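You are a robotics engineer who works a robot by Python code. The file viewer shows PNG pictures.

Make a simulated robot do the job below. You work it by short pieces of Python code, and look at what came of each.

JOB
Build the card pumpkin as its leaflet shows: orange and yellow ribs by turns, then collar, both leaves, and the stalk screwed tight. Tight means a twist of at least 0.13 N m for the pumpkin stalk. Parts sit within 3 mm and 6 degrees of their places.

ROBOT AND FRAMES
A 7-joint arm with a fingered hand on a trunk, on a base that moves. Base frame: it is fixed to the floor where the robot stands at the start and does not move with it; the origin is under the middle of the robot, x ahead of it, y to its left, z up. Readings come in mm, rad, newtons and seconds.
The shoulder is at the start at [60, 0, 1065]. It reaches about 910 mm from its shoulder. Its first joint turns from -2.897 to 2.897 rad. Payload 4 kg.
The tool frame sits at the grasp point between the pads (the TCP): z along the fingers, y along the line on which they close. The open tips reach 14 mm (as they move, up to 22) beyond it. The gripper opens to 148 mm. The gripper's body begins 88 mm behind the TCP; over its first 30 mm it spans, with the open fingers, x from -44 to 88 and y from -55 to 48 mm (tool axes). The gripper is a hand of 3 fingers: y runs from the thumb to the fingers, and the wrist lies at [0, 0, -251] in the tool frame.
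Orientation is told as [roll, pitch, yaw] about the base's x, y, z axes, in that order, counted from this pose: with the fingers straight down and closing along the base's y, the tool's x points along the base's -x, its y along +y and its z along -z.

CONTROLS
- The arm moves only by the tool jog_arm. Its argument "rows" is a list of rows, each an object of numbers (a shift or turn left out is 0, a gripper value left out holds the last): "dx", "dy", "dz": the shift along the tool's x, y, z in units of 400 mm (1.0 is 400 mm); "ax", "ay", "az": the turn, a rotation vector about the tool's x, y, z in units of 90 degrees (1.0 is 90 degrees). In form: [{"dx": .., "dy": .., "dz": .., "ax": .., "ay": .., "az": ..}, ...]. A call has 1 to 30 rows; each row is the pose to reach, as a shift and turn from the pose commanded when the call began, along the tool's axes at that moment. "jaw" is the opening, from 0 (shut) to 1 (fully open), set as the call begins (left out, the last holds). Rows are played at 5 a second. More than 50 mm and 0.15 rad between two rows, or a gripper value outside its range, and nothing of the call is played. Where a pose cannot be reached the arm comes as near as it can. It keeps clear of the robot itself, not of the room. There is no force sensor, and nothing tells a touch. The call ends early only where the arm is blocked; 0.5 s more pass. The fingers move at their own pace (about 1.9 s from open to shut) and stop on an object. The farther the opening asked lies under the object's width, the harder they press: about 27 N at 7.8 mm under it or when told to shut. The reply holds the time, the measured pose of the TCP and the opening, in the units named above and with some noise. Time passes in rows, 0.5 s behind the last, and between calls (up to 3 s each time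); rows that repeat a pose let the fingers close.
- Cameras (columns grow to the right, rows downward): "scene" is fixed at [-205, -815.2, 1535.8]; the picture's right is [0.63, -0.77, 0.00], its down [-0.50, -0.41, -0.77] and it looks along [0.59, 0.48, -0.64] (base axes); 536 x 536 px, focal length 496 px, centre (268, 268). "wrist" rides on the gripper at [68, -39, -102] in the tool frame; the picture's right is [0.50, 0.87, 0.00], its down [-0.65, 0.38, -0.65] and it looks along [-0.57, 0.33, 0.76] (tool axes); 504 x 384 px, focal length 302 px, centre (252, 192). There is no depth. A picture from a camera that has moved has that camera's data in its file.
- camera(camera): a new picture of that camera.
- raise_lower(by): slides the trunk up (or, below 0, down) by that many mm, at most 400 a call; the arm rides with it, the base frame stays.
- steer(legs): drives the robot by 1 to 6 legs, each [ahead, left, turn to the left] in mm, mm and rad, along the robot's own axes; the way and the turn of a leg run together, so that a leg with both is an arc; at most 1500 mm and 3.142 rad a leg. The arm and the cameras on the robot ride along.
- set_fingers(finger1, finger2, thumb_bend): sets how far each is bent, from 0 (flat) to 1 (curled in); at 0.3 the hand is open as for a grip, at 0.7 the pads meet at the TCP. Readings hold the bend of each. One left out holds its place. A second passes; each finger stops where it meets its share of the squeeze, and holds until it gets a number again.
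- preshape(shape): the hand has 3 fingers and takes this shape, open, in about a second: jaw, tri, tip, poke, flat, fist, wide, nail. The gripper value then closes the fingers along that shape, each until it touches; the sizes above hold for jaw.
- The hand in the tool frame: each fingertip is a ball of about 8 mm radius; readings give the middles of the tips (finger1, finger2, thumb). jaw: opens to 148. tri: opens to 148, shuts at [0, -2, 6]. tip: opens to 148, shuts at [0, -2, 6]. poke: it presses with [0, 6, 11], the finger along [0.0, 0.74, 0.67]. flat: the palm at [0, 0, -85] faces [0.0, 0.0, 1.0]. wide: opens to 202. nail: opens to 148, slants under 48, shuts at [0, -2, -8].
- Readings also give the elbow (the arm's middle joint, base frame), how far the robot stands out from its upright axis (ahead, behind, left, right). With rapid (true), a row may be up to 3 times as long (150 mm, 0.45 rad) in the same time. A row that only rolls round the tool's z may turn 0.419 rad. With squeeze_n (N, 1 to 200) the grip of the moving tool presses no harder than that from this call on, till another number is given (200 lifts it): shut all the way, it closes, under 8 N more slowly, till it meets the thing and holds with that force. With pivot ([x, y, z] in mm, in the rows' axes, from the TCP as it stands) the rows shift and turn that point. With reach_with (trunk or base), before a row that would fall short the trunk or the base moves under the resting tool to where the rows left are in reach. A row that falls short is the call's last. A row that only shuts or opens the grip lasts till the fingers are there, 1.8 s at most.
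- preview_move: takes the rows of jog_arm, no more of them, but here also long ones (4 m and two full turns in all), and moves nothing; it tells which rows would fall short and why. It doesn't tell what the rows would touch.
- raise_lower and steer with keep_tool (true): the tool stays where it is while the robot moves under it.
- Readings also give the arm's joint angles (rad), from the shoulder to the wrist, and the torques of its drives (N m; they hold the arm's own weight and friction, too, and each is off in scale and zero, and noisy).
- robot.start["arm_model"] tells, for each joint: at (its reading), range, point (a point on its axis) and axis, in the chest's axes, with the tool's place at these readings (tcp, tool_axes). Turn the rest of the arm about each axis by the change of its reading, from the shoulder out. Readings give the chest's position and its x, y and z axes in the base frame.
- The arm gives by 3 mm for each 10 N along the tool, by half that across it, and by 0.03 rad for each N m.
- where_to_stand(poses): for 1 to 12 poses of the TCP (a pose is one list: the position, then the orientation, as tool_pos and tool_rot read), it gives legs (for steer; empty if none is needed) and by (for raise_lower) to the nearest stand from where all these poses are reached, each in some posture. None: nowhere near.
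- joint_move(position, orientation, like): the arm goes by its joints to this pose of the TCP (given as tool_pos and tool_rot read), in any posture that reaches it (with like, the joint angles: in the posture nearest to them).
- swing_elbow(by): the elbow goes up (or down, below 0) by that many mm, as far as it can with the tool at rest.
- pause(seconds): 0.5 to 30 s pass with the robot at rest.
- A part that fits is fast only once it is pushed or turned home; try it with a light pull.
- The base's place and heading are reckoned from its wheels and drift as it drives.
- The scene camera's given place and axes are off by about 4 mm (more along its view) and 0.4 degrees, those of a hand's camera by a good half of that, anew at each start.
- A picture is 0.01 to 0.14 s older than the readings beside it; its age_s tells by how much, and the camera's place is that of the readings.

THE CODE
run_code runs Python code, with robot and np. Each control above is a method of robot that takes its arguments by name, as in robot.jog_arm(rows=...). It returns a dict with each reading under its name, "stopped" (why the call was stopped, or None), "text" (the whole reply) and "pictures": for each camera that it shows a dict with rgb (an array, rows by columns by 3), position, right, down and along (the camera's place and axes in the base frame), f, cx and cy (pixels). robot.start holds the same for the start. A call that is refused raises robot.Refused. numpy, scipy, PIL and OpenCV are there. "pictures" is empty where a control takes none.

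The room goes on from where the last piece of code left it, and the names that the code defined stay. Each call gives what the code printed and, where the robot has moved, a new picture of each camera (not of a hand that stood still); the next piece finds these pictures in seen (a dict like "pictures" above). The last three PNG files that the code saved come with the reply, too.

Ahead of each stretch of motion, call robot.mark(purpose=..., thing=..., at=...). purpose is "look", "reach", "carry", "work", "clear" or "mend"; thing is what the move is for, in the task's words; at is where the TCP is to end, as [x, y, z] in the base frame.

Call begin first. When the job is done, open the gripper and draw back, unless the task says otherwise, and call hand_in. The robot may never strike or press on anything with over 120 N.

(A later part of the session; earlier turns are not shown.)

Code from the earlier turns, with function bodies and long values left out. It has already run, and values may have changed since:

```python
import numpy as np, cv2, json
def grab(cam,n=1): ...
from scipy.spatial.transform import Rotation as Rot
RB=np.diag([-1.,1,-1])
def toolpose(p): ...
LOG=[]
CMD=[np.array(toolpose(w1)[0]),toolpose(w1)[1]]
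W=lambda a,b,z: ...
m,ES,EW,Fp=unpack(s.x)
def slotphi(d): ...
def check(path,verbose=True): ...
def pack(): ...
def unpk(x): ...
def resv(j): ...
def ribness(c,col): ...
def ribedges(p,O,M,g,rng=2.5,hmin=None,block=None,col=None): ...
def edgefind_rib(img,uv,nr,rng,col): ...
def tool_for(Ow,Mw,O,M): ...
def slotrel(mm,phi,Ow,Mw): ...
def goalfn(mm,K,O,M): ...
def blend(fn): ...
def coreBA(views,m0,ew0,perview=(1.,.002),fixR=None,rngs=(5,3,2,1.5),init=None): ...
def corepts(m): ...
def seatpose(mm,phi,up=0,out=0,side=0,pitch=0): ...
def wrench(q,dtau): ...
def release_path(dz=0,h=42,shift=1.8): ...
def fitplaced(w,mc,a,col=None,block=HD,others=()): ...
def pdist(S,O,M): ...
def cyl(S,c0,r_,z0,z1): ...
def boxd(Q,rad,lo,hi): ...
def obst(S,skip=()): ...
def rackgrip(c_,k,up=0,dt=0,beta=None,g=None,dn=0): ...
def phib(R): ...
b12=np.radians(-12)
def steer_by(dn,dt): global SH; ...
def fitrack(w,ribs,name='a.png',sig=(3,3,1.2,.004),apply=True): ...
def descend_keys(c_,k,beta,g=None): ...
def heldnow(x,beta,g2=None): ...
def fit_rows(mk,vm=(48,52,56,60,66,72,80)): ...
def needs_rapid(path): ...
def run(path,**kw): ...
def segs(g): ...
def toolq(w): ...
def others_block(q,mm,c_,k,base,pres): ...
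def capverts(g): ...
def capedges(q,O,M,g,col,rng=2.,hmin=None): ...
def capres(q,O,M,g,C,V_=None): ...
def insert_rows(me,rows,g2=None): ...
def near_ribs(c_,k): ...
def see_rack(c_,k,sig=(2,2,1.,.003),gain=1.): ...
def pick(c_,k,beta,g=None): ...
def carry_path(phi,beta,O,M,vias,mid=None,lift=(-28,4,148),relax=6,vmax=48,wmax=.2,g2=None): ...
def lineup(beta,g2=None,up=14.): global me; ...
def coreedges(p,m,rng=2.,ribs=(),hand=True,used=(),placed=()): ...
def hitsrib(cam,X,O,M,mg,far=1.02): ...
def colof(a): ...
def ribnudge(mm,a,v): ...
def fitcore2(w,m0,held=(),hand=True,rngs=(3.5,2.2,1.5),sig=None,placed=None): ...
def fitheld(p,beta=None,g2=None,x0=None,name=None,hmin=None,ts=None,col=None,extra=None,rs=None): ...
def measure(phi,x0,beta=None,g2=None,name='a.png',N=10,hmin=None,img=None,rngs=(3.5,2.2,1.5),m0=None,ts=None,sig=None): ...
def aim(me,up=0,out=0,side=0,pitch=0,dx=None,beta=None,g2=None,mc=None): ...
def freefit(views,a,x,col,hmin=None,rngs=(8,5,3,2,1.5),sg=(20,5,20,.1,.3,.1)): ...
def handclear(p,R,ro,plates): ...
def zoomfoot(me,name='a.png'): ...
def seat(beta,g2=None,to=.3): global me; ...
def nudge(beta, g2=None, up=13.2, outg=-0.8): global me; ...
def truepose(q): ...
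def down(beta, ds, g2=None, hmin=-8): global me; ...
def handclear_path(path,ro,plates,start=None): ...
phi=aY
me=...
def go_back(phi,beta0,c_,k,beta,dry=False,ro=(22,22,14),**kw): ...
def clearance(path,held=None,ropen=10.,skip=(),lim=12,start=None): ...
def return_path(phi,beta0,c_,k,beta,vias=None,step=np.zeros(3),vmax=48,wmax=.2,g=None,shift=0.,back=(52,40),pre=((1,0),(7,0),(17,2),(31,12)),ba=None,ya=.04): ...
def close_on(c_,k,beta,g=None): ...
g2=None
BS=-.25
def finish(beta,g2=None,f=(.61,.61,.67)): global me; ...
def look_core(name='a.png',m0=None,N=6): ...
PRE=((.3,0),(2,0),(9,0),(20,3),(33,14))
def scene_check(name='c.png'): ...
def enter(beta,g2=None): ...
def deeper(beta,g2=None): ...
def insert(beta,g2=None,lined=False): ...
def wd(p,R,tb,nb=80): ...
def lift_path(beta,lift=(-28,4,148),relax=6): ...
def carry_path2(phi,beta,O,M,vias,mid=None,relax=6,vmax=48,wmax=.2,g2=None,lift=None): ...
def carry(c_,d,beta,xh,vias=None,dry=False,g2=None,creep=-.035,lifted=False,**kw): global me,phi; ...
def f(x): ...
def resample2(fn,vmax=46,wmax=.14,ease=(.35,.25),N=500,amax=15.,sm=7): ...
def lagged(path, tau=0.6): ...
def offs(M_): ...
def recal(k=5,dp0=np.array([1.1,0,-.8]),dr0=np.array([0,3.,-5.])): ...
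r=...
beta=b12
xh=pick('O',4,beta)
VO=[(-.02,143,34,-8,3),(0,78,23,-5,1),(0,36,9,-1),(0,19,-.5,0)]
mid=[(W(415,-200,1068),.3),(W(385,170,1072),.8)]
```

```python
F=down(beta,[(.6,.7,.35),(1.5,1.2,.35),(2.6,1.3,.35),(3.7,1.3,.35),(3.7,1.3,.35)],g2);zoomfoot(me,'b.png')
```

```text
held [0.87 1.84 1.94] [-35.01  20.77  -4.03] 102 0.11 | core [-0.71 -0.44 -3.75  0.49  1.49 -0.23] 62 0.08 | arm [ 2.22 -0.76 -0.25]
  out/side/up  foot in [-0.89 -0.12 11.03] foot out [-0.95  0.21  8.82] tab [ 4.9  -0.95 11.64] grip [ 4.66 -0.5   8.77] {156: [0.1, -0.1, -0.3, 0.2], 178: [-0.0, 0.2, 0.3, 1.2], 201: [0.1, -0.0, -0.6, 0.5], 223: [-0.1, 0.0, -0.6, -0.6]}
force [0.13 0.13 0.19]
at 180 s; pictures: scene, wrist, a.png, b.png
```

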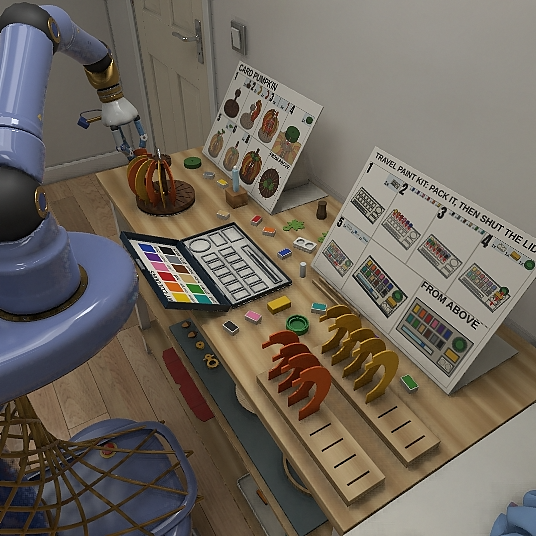

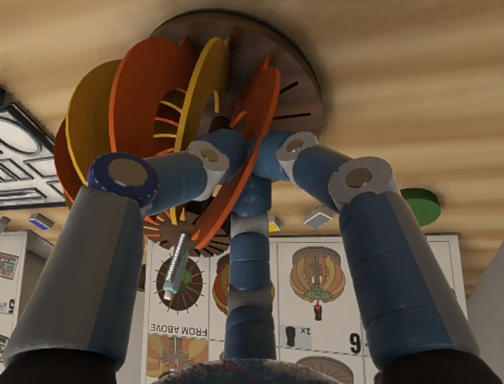

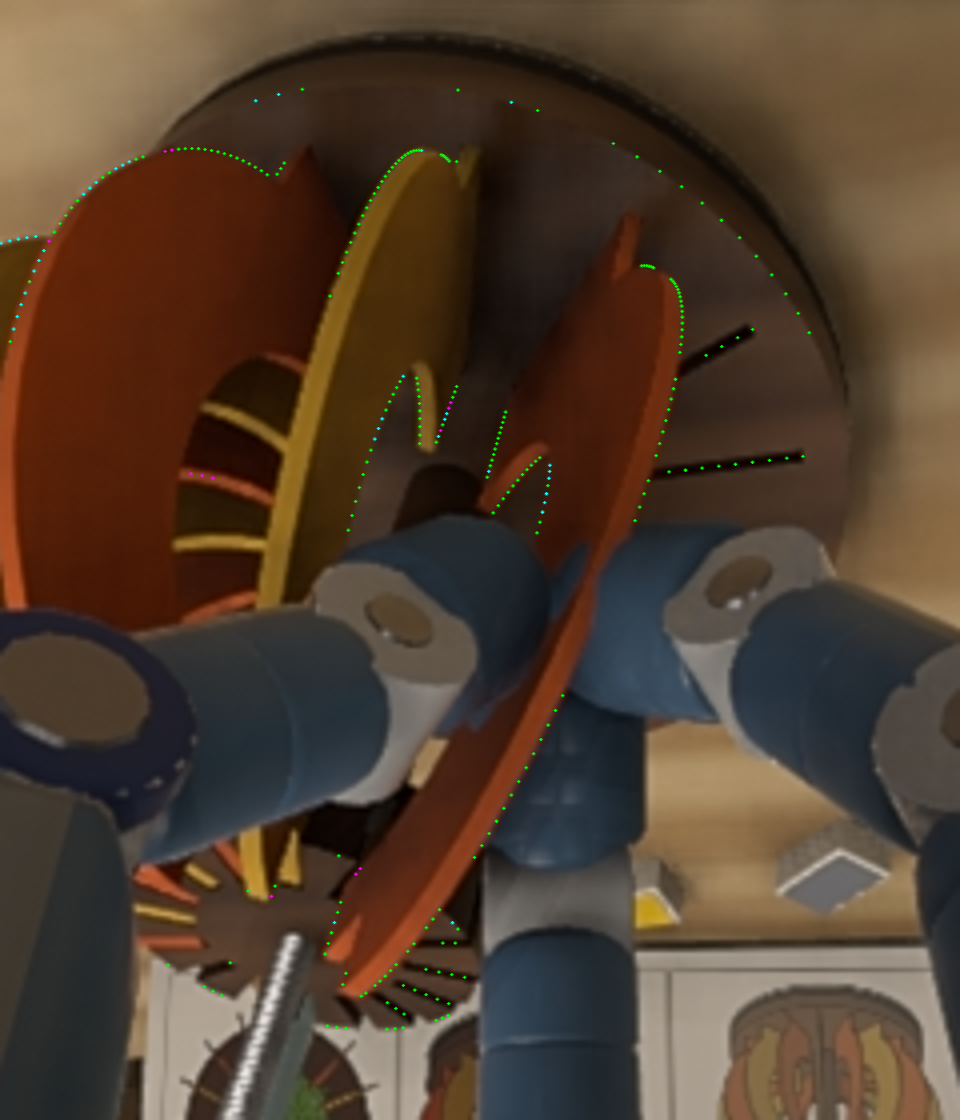

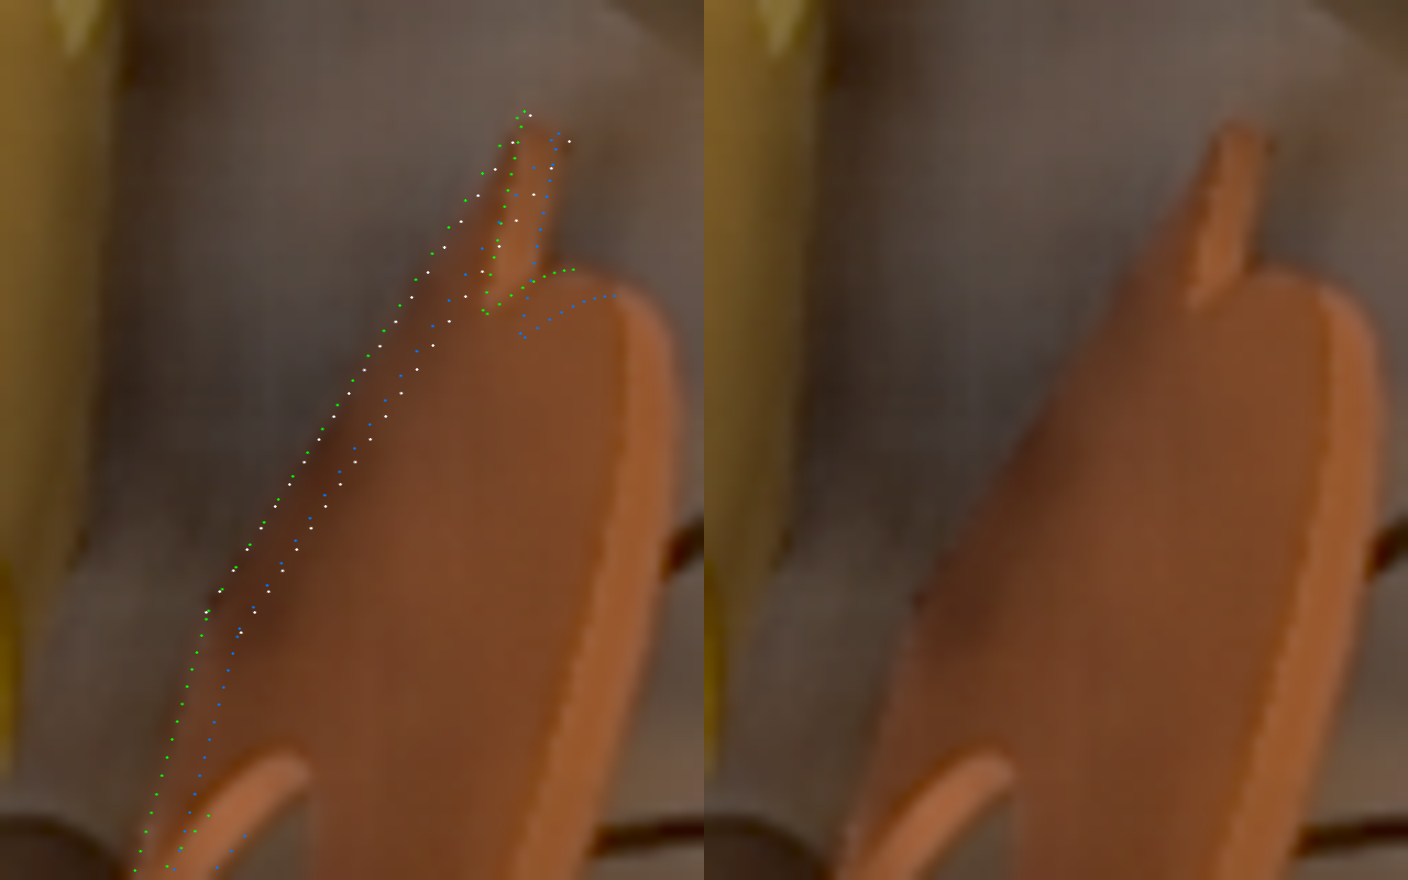

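```python
ok=deeper(beta,g2);print(ok)
if ok: print(finish(beta,g2))
```

```text
held [1.12 1.92 2.07] [-38.    26.45 -10.14] 106 0.1 | core [-1.22 -0.21 -3.17  0.34  2.04 -1.02] 73 0.1 | arm [ 1.82 -0.47 -0.07]
  out/side/up  foot in [-1.12  0.09  8.04] foot out [-1.2   0.21  5.59] tab [ 5.3  -0.24  8.7 ] grip [ 5.03 -0.08  5.52] {156: [0.1, -0.0, -0.2, 0.4], 178: [-0.0, 0.3, 0.4, 1.3], 201: [0.1, -0.0, -0.6, 0.4], 223: [-0.0, 0.0, -0.6, -0.5]}
force [-0.16 -0.17 -0.16]
True
force [0.14 0.38 0.61]
held [1.06 1.88 2.07] [-38.08  35.27  -1.93] 92 0.09 | core [-0.02  0.19 -5.23 -0.73 -0.09 -0.96] 74 0.1 | arm [ 2.77 -0.25 -0.66]
  out/side/up  foot in [-1.47 -0.06  0.43] foot out [-1.48  0.19  0.04] tab [-0.46 -0.35  0.56] grip [-0.49 -0.03  0.06] {156: [0.1, 0.0, -0.2, 0.2], 178: [-0.0, 0.3, 0.3, 1.2], 201: [0.1, 0.1, -0.6, 0.9], 223: [-0.1, -0.0, -0.5, -1.1]}
[[13.2, 7.0, 4.2], [-13.9, 6.5, 4.9], [-0.5, -11.3, 6.6]] [0.67, 0.66, 0.68]
{133: [-0.1, -0.4, -0.0, 0.6], 156: [0.2, 0.2, 0.3, 0.5], 178: [-0.0, 0.3, 0.5, 1.3], 201: [0.1, 0.0, -0.5, 0.7], 223: [-0.0, 0.0, -0.5, -0.5]} [ 0.14  0.14 -0.   -0.66 -0.   -0.  ]
True
at 183 s; pictures: scene, wrist, a.png
```

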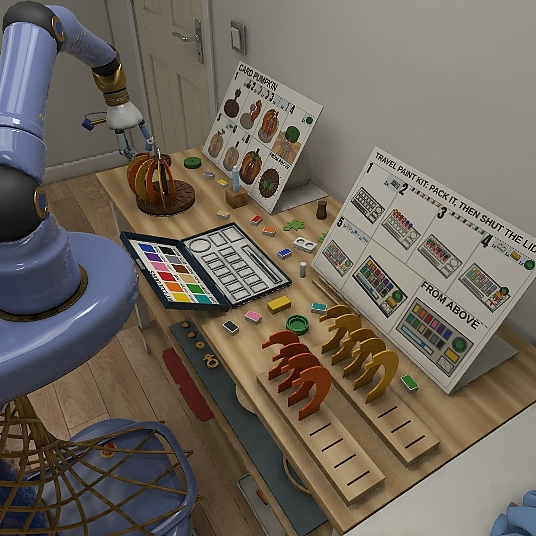

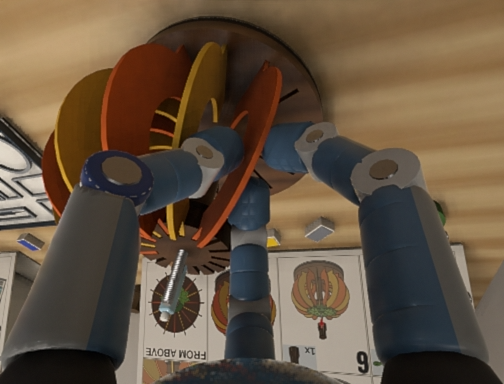

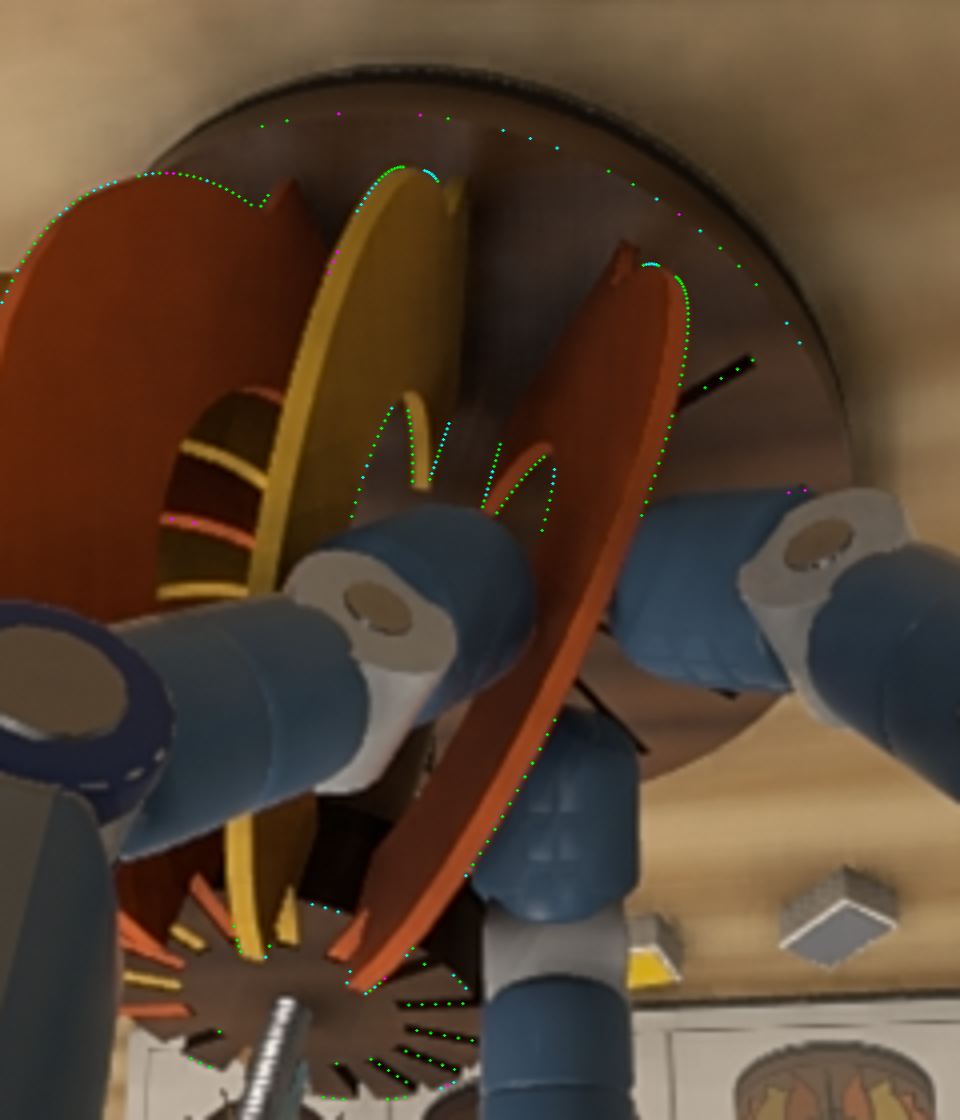

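```python
gN=(70.,92.5)
r=go_back(phi,beta,'Y',4,b12,g=gN,ro=(22,22,13),shift=1.3,pre=PRE,back=(40,55),ba=np.radians(-8),vias=[(W(400,150,1005),.72),(W(480,-300,1005),.17,3)])
if isinstance(r,dict): see_rack('Y',4,sig=(3,3,1.5,.003))
```

```text
clearances {'hand-hub': (8.8, 1), 'hand-P156': (-1.0, 1), 'hand-P133': (0.2, 1)}
clearances {'hand-hub': (8.7, 1), 'hand-P156': (-1.1, 1), 'hand-P133': (0.2, 3)}
at the rack 189.8 [0.469, 1.185, -0.684, 0.667, 0.471, 1.562, 0.712]
rack shift n,t,z [-0.99 -0.41 -0.62] turn -0.9 leans {('Y', 1): 32.0, ('Y', 2): -28.0, ('Y', 3): 31.0, ('Y', 4): 35.0, ('O', 1): -28.0, ('O', 2): 32.0, ('O', 3): 30.0} [70, 78, 78, 103, 83, 36, 0]
in command space [-0.62  0.41 -0.6 ]
at 190 s; pictures: scene, wrist, c.png
```

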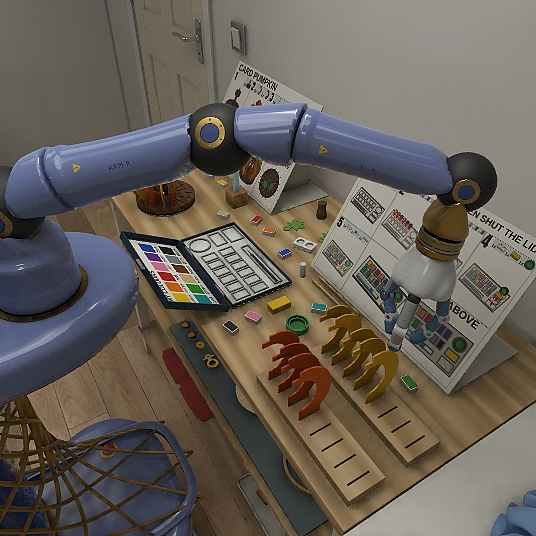

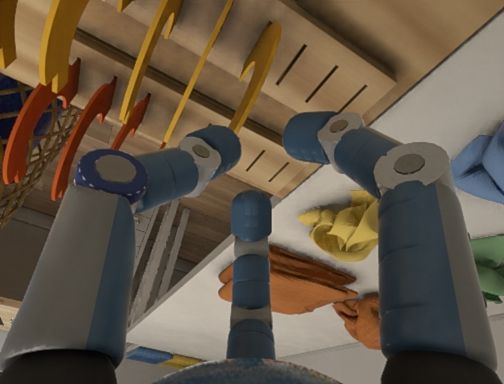

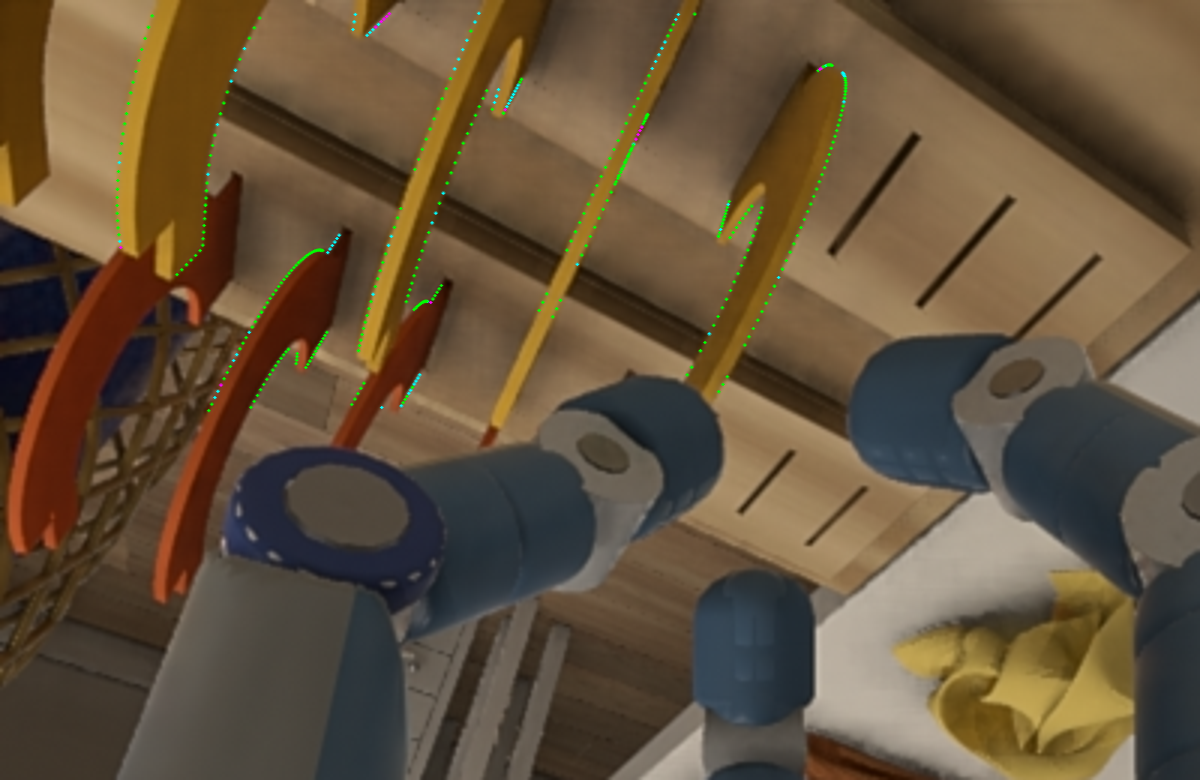

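```python
beta=b12;g2=gN
def lift_and_steer(c_,d,beta,xh,g2,dn,dt,**kw):
    path=lift_path(beta,**kw);H=heldnow(xh,beta,g2);cl=clearance(path,H)
    if not check(path): return None
    robot.mark(purpose='carry',thing=('orange' if c_=='O' else 'yellow')+' rib',at=tool_for(*seatpose(m,slotphi(d)),*H)[0].tolist())
    r=run(path);cl=clearance([(CMD[0]+W(dn,dt,0),CMD[1])],H,lim=30)
    if min([v[0] for v in cl.values()]+[99])<9: print('NO STEER');return None
    steer_by(dn,dt)
    w=grab('wrist',6);x,O,M,E,rr=fitheld(w,beta,g2,x0=xh,name='b.png',col=c_,ts=.45);print('held',x[:3],x[3:]*1e3,len(rr));return x
xh=pick('Y',4,beta,g2)
if np.abs(xh[:3]).max()<2.5 and np.abs(xh[3:]).max()<.06:
    x=lift_and_steer('Y',110.6,beta,xh,g2,0,93,lift=(-34,12,150),relax=8)
    VO=[(-.02,145,30,-8,4),(0,78,21,-5,1),(0,36,8,-1),(0,19,-.5,0)]
    mid=[(W(440,-150,1070),.3),(W(405,190,1074),.82)]
    xq=x+np.array([0,-.3,0,0,0,.008])
    path=carry('Y',110.6,beta,xq,g2=g2,creep=-.012,lifted=True,vias=VO,mid=mid,relax=8,dry=True)
```

```text
clearances {'hand-Y4': (2.2, 5), 'hand-Y3': (0.6, 5)}
closed 3.6 [[6.2, 4.1, 5.6], [-5.1, 4.6, 5.3], [0.2, -10.1, 5.2]] 192.6
held [-1.29  1.2   1.52] [-10.98  -2.93  -9.62] 128 0.1
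clearances {'hand-Y3': (6.0, 1)}
9 rows: every row is in reach | sim end [ 0.4   0.85 -0.71  1.04  0.46  1.45  0.58]
clearances {'rib-Y3': (18.2, 1), 'rib-Y2': (18.3, 1), 'rib-Y1': (18.6, 1), 'rib-Y0': (26.0, 1)}
t 196.5 stopped None pos [336.5, -538.3, 1065.7] rot [0.003, -0.074, 2.792] w 3.2 q [0.38, 0.862, -0.744, 1.031, 0.483, 1.463, 0.579] chest [17.6, -12.8, 1134.3]
base [20.54 -5.2   0.  ] -0.342
held [-1.01  1.87  1.3 ] [-34.99   8.78  -1.14] 128
clearances {'rib-P133': (9.3, 25), 'rib-disc': (5.6, 25), 'rib-hub': (8.0, 25)}
clearances {'rib-P133': (9.3, 27), 'rib-disc': (5.8, 27), 'rib-hub': (8.2, 27)}
25 rows: every row is in reach | sim end [-1.02  0.85 -0.18  1.31 -0.05  1.14  0.55]
NOT RUN [] 25
at 196 s; pictures: scene, wrist, b.png
```

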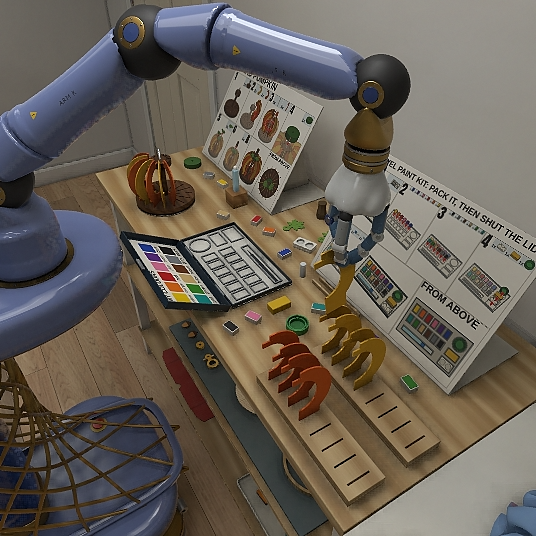

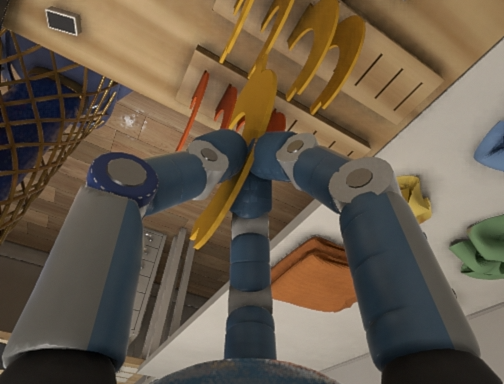

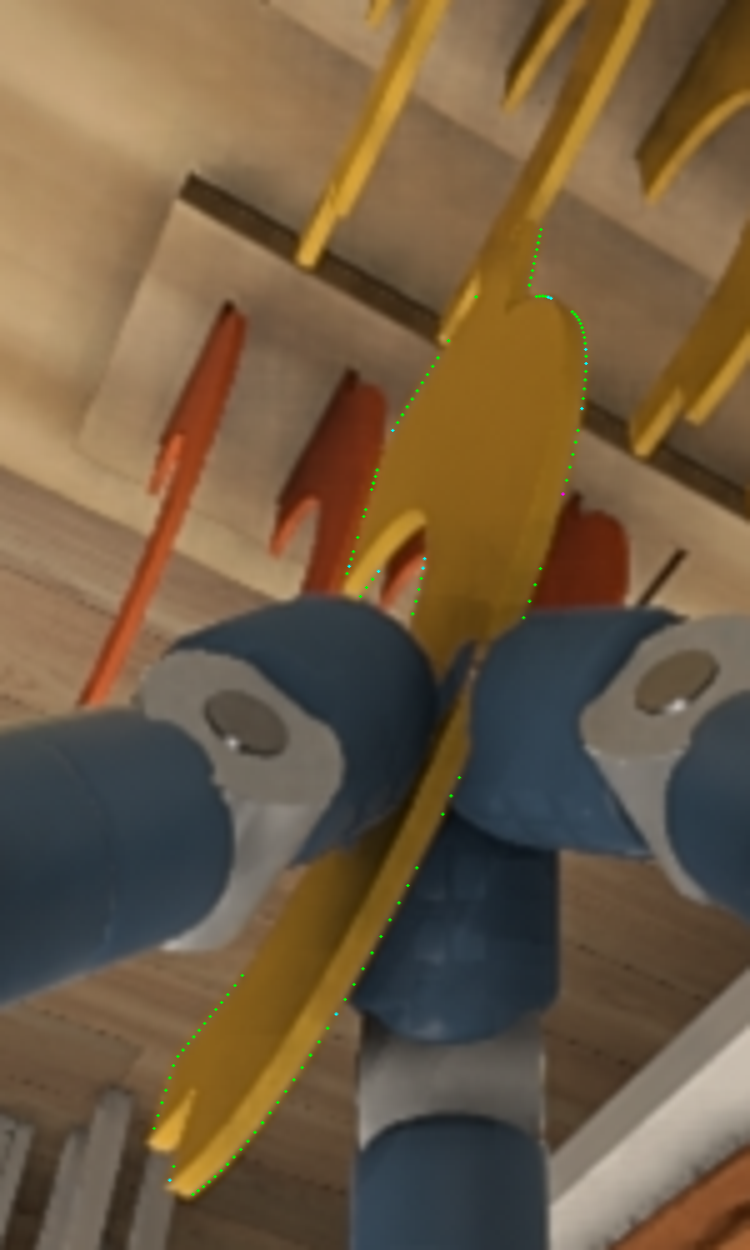

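```python
def rebase(gain=.8):
    l=LOG[-1];p1=np.array(l['tool_pos']);R1=Rot.from_euler('xyz',l['tool_rot']).as_matrix()@RB;p2,R2=toolpose(grab('wrist',6))
    dp=(p1+p2)/2-CMD[0];dr=(Rot.from_matrix(R1@CMD[1].T).as_rotvec()+Rot.from_matrix(R2@CMD[1].T).as_rotvec())/2
    print('rebase',p1-CMD[0],p2-CMD[0],Rot.from_matrix(R1@CMD[1].T).as_rotvec()*1e3,Rot.from_matrix(R2@CMD[1].T).as_rotvec()*1e3)
    CMD[0]=CMD[0]+dp*gain;CMD[1]=Rot.from_rotvec(dr*gain*.7).as_matrix()@CMD[1]
rebase()
VO[-1]=(0,20.5,-.5,0)
me_=carry('Y',110.6,beta,xq,g2=g2,creep=-.012,lifted=True,vias=VO,mid=mid,relax=8)
```

```text
rebase [ 5.3   2.17 -0.1 ] [4.24 3.75 0.36] [-1.38  4.96 -0.89] [0.15 4.38 1.48]
clearances {'rib-P133': (9.3, 25), 'rib-disc': (7.1, 25), 'rib-hub': (9.5, 25)}
clearances {'rib-P133': (9.3, 27), 'rib-disc': (7.3, 27), 'rib-hub': (9.7, 27)}
at the core 202.1 [-1.0, 0.852, -0.147, 1.304, -0.073, 1.157, 0.567]
held [-0.93  1.26  1.73] [-33.77  -6.42  -6.68] 121 0.14 | core [-0.93  0.27 -1.55 -1.04  2.    0.84] 58 0.12 | arm [-0.06 -0.17 -1.48]
  out/side/up  foot in [ 0.56  0.42 21.35] foot out [ 0.55  0.16 20.5 ] tab [ 2.77 -0.83 21.61] grip [ 2.7  -1.13 20.51] {133: [0.2, -0.2, -0.5, 0.3], 178: [0.1, 0.1, 0.0, 1.3], 156: [0.1, 0.1, 0.0, 0.9], 201: [0.0, 0.0, -0.4, 0.1], 268: [-0.0, -0.0, 0.3, 0.6]}
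at 202 s; pictures: scene, wrist, a.png
```

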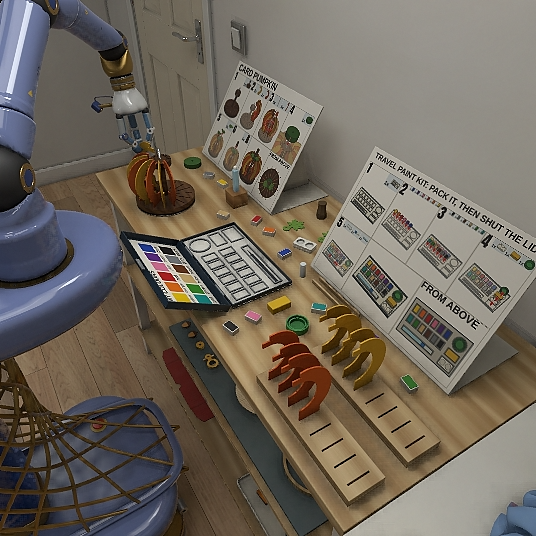

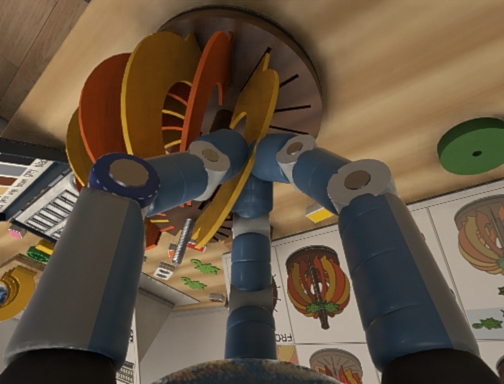

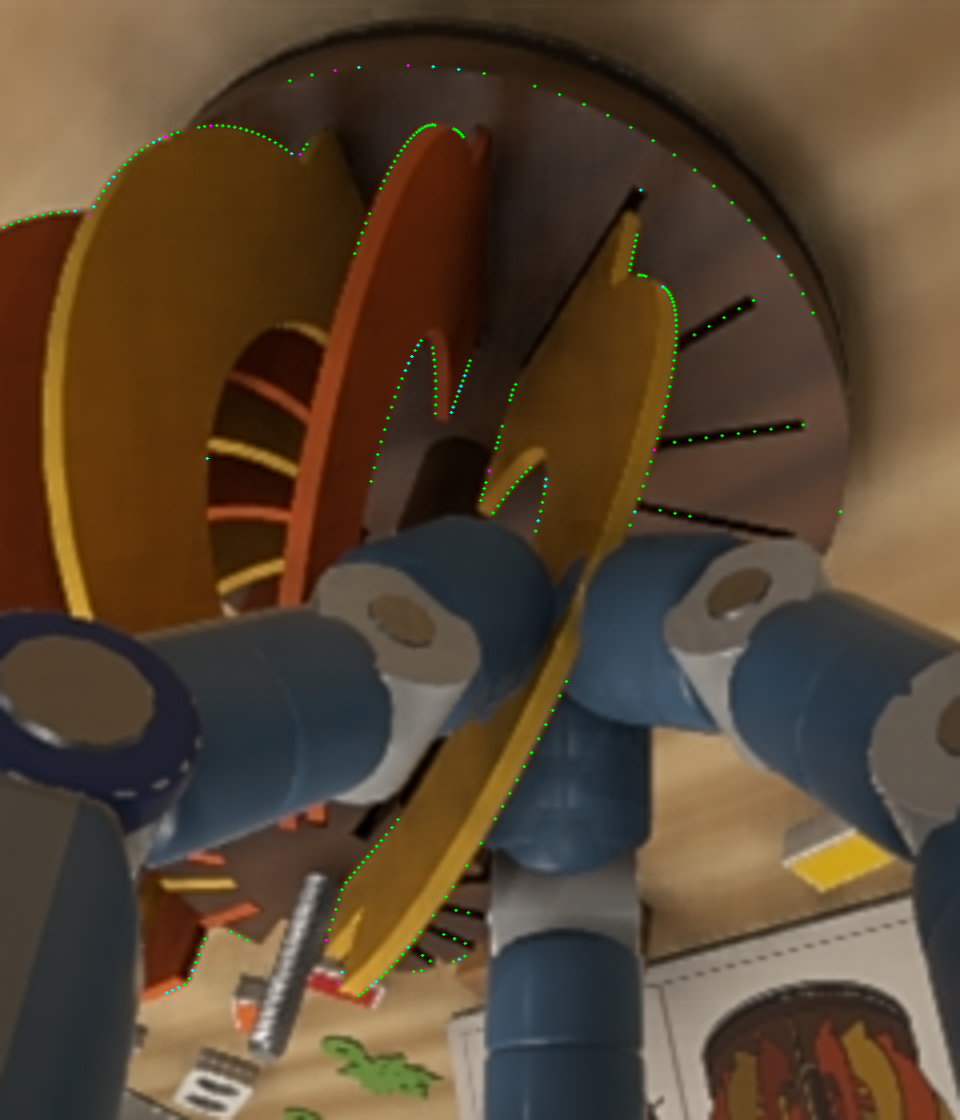

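```python
def enter(beta,g2=None):
    rel=me['rel'];d=rel[1,2]-9.4;o=float(np.clip(-.9-rel[1,0],-.4,1.3));sd=float(BS-(.75*rel[1,1]+.25*rel[0,1]));sd=float(np.clip(sd*.8,-.35,.35)) if abs(sd)>.2 else 0.
    F=down(beta,[(d*.22,o*.6,sd),(d*.55,o,sd),(d,o,sd),(d,o,sd)],g2)
    return me['rel'][1,2]<10.5 and np.linalg.norm(F)<3.5 and abs(me['rel'][1,1]-BS)<.9
def insert(beta,g2=None,lined=False):
    rel=me['rel'];pit=(rel[0,2]-rel[1,2])/41.
    if not lined and (abs(rel[0,1]-rel[1,1])>.35 or abs(rel[2,1]-rel[1,1])>.6 or not .018<pit<.05 or abs(rel[1,1]-BS)>2.5 or abs(rel[1,0]+1.3)>1.4):
        e=lineup(beta,g2,up=14.8);rel=me['rel']
        if abs(e[0]-e[1])>.5 or abs(e[2]-e[1])>1. or abs(e[1])>1.5: print('STOP after lineup');return False
    e=nudge(beta,g2,up=13.4)
    if abs(e[1])>.42 or abs(e[0])>.65 or abs(e[2])>1.1 or not -2.4<me['rel'][1,0]<.2: print('STOP after nudge',e);zoomfoot(me,'b.png');return False
    if not enter(beta,g2): print('STOP after enter');zoomfoot(me,'b.png');return False
    if not deeper(beta,g2): print('STOP after deeper');return False
    return finish(beta,g2)
print(insert(beta,g2))
```

```text
held [-0.82  1.31  1.9 ] [-33.93  -6.86  -6.7 ] 114 0.14 | core [-0.9  -0.54 -4.76 -0.31  1.24 -0.12] 61 0.09 | arm [ 0.02 -0.69 -0.39]
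  out/side/up  foot in [-1.05  0.27 16.04] foot out [-1.08  0.41 14.49] tab [ 2.99 -0.29 16.49] grip [ 2.84 -0.09 14.49] {133: [0.1, -0.2, -0.6, 0.2], 178: [0.1, 0.1, 0.1, 1.1], 156: [0.1, 0.1, 0.0, 0.8], 201: [-0.0, 0.0, -0.2, -0.2], 268: [0.0, -0.1, 0.5, 0.2], 223: [-0.2, -0.1, 0.3, -1.4]}
held [-0.78  1.33  1.87] [-34.26  -6.18  -6.52] 108 0.14 | core [-0.83  1.38 -3.63  0.13  1.23 -1.78] 60 0.08 | arm [ 0.24  1.16 -0.36]
  out/side/up  foot in [-1.06 -0.58 13.55] foot out [-1.09 -0.47 12.02] tab [ 2.93 -1.13 14.  ] grip [ 2.78 -0.97 12.02] {133: [0.1, -0.0, -0.6, 0.3], 178: [0.1, 0.1, 0.1, 1.2], 156: [0.1, 0.1, 0.1, 0.9], 201: [0.0, 0.0, -0.3, 0.1], 223: [-0.2, -0.1, 0.4, -1.3]}
held [-0.64  1.31  1.64] [-34.4   -1.84  -5.33] 99 0.11 | core [-0.81  0.93 -4.78 -0.42  0.74 -1.17] 66 0.07 | arm [ 0.22  0.75 -0.43]
  out/side/up  foot in [-1.16 -0.4  11.4 ] foot out [-1.2  -0.2   9.72] tab [ 3.24 -0.99 11.89] grip [ 3.07 -0.72  9.71] {133: [0.0, -0.1, -0.6, 0.3], 178: [0.1, 0.1, 0.0, 1.2], 156: [0.1, 0.1, -0.0, 0.8], 201: [-0.0, 0.0, -0.3, -0.1], 223: [-0.2, -0.1, 0.4, -1.3]}
force [-0.14  0.2   0.52]
held [-0.46  1.34  1.53] [-35.68   5.42  -9.04] 100 0.11 | core [-1.34  1.05 -4.65  0.17  1.5  -0.62] 73 0.08 | arm [-0.35  0.86 -0.41]
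  out/side/up  foot in [-1.83  0.01  6.56] foot out [-1.88  0.11  4.57] tab [ 3.38 -0.22  7.12] grip [ 3.17 -0.08  4.55] {133: [0.0, 0.0, -0.5, 0.5], 178: [0.1, 0.1, 0.1, 1.3], 156: [0.1, 0.1, 0.1, 0.9], 201: [0.0, 0.0, -0.4, -0.0]}
force [-0.23 -0.03  0.35]
force [ 0.09 -0.25  0.93]
held [-0.52  1.24  1.41] [-33.78   3.5   -4.55] 102 0.16 | core [-0.4   0.51 -5.55 -0.31 -0.08  0.79] 75 0.09 | arm [ 0.44  0.09 -0.81]
  out/side/up  foot in [-1.05 -0.65 -0.34] foot out [-1.05 -0.47 -0.46] tab [-0.73 -0.52 -0.3 ] grip [-0.74 -0.3  -0.46] {133: [-0.0, -0.0, -0.6, 0.3], 178: [0.1, 0.1, 0.1, 1.1], 156: [0.0, 0.1, 0.0, 0.8]}
[[12.5, 6.7, 4.9], [-14.2, 8.3, 5.4], [0.3, -14.4, 6.3]] [0.67, 0.66, 0.67]
{111: [-0.2, -0.0, 0.9, 0.1], 133: [0.1, -0.0, -0.6, 0.4], 178: [0.0, 0.1, 0.2, 1.2], 156: [0.1, 0.1, 0.1, 0.8]} [-0.38  0.55 -0.   -0.08  0.   -0.  ]
True
at 208 s; pictures: scene, wrist, a.png
```

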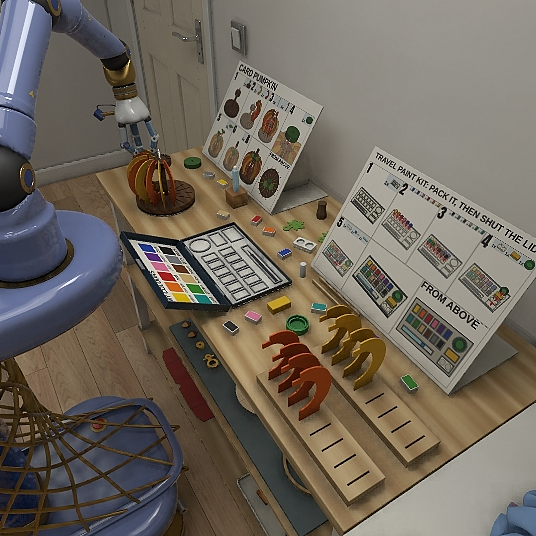

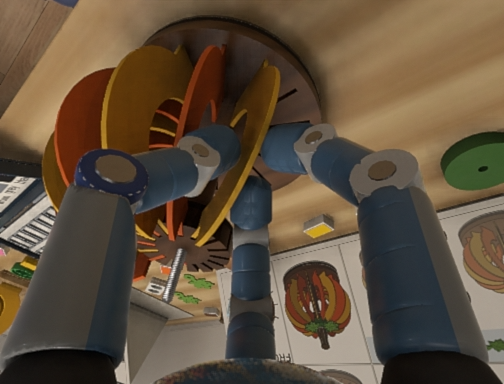

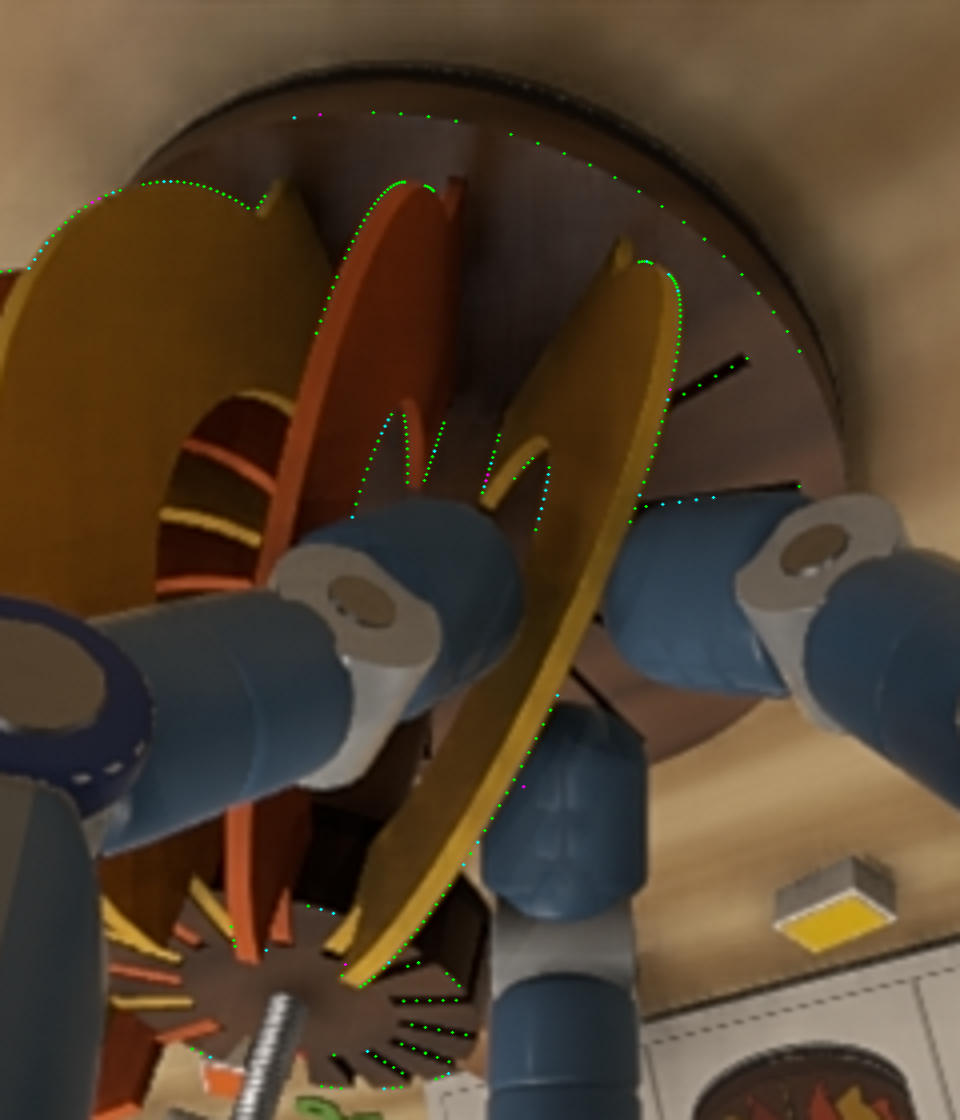

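```python
m['zr']+=1.0
gN=(69.5,92.5)
r=go_back(phi,beta,'O',3,b12,g=gN,ro=(22,22,13.5),shift=1.2,pre=PRE,back=(38,58),ba=np.radians(-8),vias=[(W(412,170,1005),.75),(W(412,-270,1003),.17,2)])
if isinstance(r,dict): see_rack('O',3,sig=(3,3,1.5,.003));scene_check('a.png')
```

```text
clearances {'hand-P133': (1.2, 1), 'hand-P111': (-0.4, 4)}
clearances {'hand-P133': (1.1, 1), 'hand-P111': (-0.4, 4)}
NOT RUN [('hand', 'P111')] 28
at 208 s; pictures: scene, wrist
```

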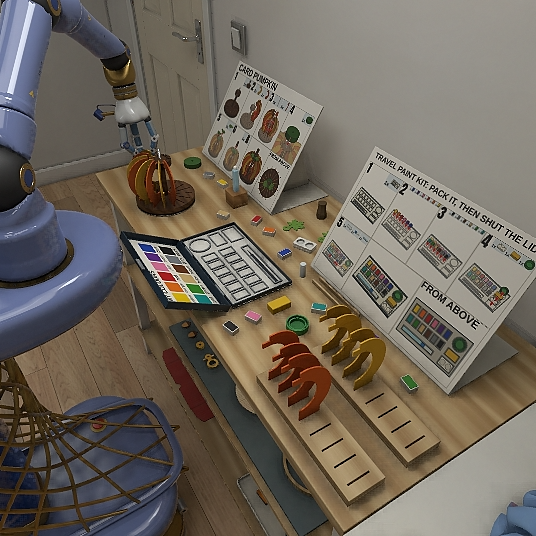

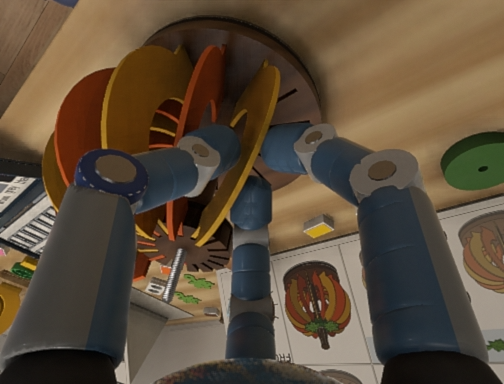

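```python
r=go_back(phi,beta,'O',3,b12,g=gN,ro=(22,22,14.4),shift=.2,pre=PRE,back=(38,58),ba=np.radians(-8),vias=[(W(412,170,1005),.75),(W(412,-270,1003),.17,2)])
if isinstance(r,dict): see_rack('O',3,sig=(3,3,1.5,.003));scene_check('a.png')
```

```text
clearances {'hand-P133': (0.4, 1), 'hand-P111': (1.5, 4)}
clearances {'hand-P133': (0.4, 1), 'hand-P111': (1.5, 4)}
NOT RUN [('hand', 'P111')] 28
at 208 s; pictures: scene, wrist
```

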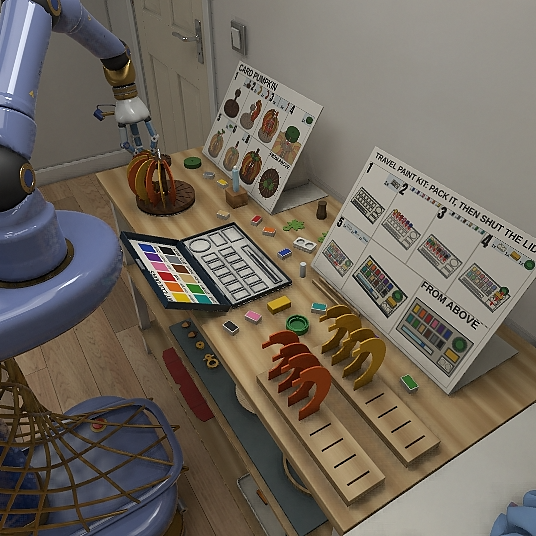

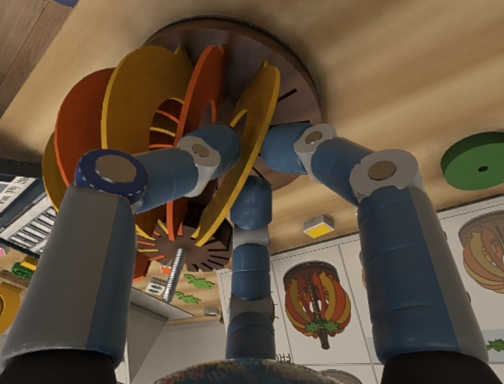

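```python
def go_back(phi,beta0,c_,k,beta,dry=False,ro=(22,22,14),**kw):
    path=fit_rows(lambda **q:return_path(phi,beta0,c_,k,beta,**kw,**q));cl=clearance(path,ropen=ro,lim=10)
    st=path[3];c2=clearance(path[4:],ropen=ro,lim=10,start=st);lp=lagged(path);c3=clearance(lp[6:],ropen=ro,lim=10,start=lp[5])
    bad=[a for a,b in cl.items() if b[0]<-1.5]+[a for a,b in c2.items() if b[0]<(1.2 if b[1]<=1 else 7)]+[a for a,b in c3.items() if b[0]<7]
    if not check(path,dry) or bad or dry: print('NOT RUN',bad,len(path));return path
    robot.mark(purpose='reach',thing=('orange' if c_=='O' else 'yellow')+' rib',at=rackgrip(c_,k,beta=beta)[0].tolist())
    r=run(path);print('at the rack',r['time_s'],r['joint angles']);return r
r=go_back(phi,beta,'O',3,b12,g=gN,ro=(22,22,14.4),shift=.2,pre=PRE,back=(38,58),ba=np.radians(-8),vias=[(W(412,170,1005),.75),(W(412,-270,1003),.17,2)])
if isinstance(r,dict): see_rack('O',3,sig=(3,3,1.5,.003));scene_check('a.png')
```

```text
clearances {'hand-P133': (0.4, 1), 'hand-P111': (1.5, 4)}
clearances {'hand-P111': (4.4, 1)}
clearances {}
at the rack 214.0 [0.552, 1.016, -0.689, 1.052, 0.405, 1.347, 0.452]
rack shift n,t,z [-0.72  0.1  -2.44] turn 0.7 leans {('O', 0): -23.0, ('O', 1): -26.0, ('O', 2): 31.0, ('O', 3): 39.0} [80, 94, 47, 105]
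in command space [-1.88 -0.35 -1.48]
at 214 s; pictures: scene, wrist, c.png, a.png
```

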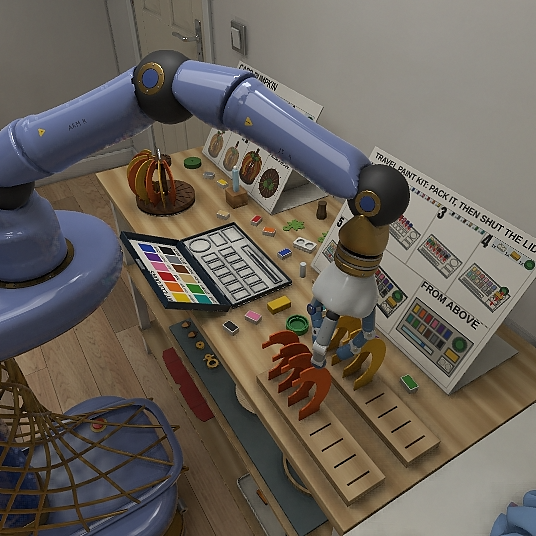

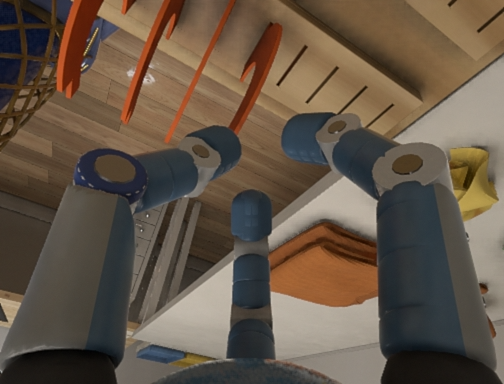

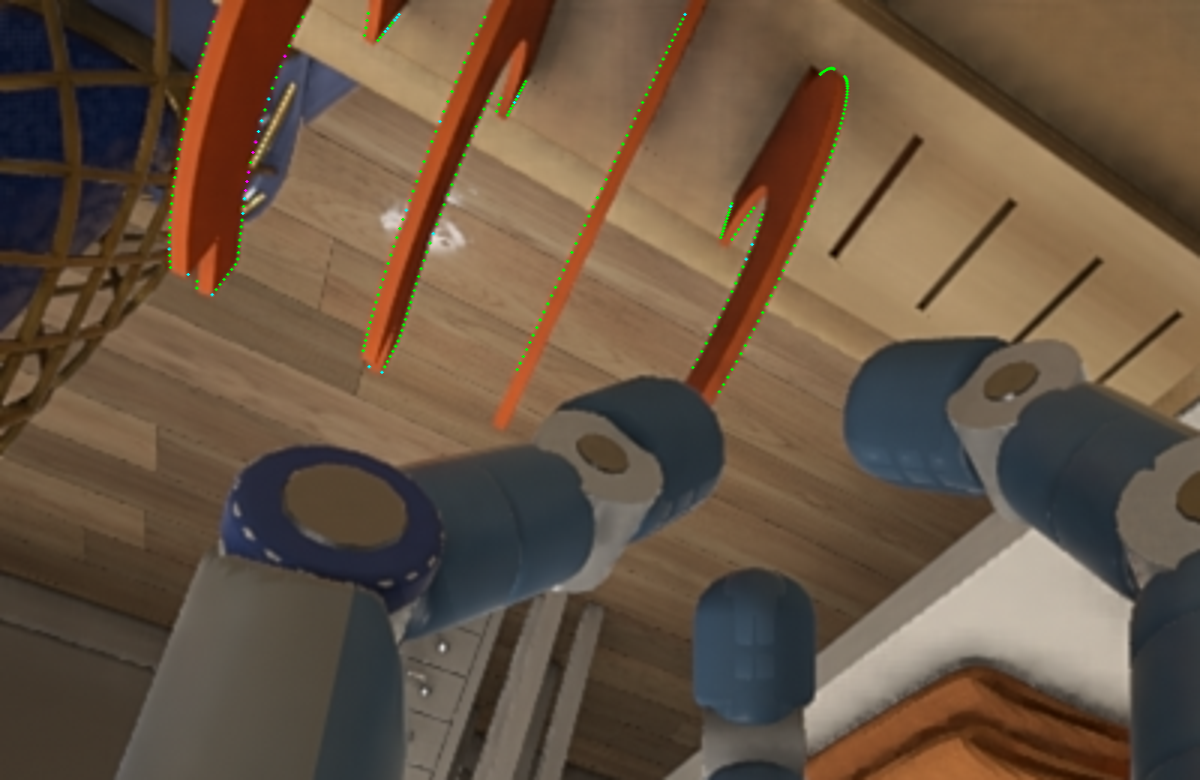

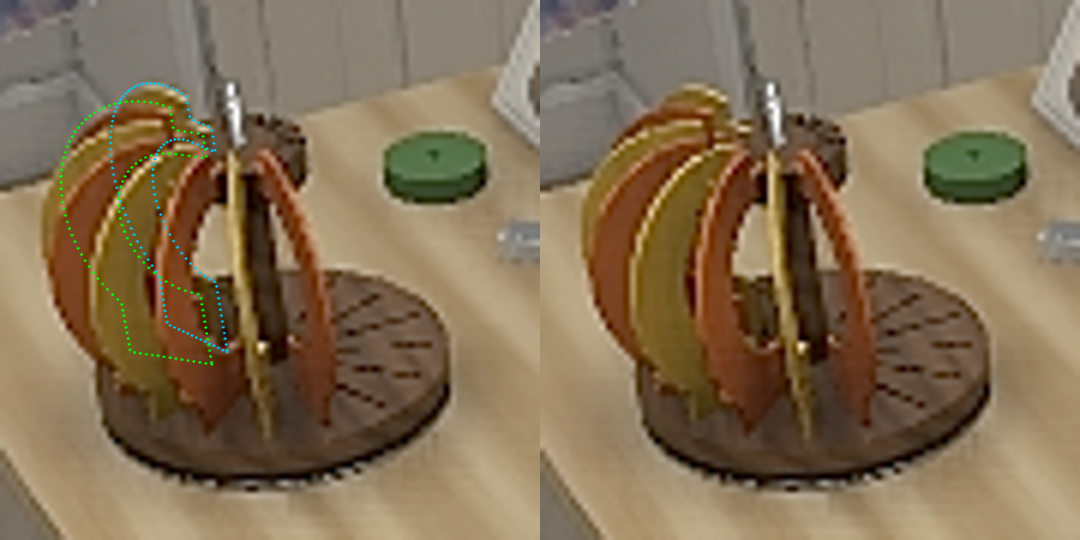

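```python
beta=b12;g2=gN
xh=pick('O',3,beta,g2)
VO=[(0,78,-55,-54,3),(0,46,2,-36,1),(0,27,5,-11),(0,19.5,-.5,0)]
mid=[(W(440,-220,1064),.25),(W(500,130,1030),.8)]
if np.abs(xh[:3]).max()<2.5 and np.abs(xh[3:]).max()<.06: me_=carry('O',88.1,beta,xh,g2=g2,creep=-.025,vias=VO,mid=mid,lift=(-4,26,148))
```

```text
clearances {'hand-O3': (2.2, 5), 'hand-O2': (0.4, 5)}
closed 2.4 [[5.9, 3.2, 5.0], [-5.5, 3.6, 5.5], [-0.7, -10.6, 6.5]] 216.9
held [0.72 1.38 0.47] [-1.69 -8.76  7.71] 129 0.1
clearances {'hand-O2': (5.8, 1), 'rib-disc': (6.1, 29), 'rib-hub': (8.5, 29), 'rib-P111': (9.3, 29), 'hand-P111': (11.6, 29)}
clearances {'hand-O2': (5.5, 1), 'rib-O2': (8.4, 8), 'rib-disc': (6.2, 31), 'rib-hub': (8.6, 31), 'rib-P111': (9.4, 31), 'hand-P111': (11.8, 31)}
at the core 223.2 [-0.97, 0.97, -0.223, 1.089, 0.037, 1.307, 0.838]
held [1.25 1.15 0.02] [-43.21  16.59  20.73] 152 0.11 | core [-1.2   1.85 -3.39  1.04  0.81 -0.33] 69 0.09 | arm [-0.41  0.91  0.11]
  out/side/up  foot in [-3.69 -4.18 20.94] foot out [-3.8  -3.1  18.23] tab [ 3.35 -2.62 21.63] grip [ 3.02 -1.28 18.12] {111: [0.2, 0.2, 1.1, 0.3], 268: [0.0, 0.2, 0.1, 0.5], 133: [-0.0, 0.1, -0.5, 0.3], 156: [0.1, -0.0, -0.3, 0.5], 178: [-0.1, 0.0, 0.2, -0.2], 246: [-0.0, 0.0, 0.0, 0.3]}
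at 223 s; pictures: scene, wrist, b.png, a.png
```

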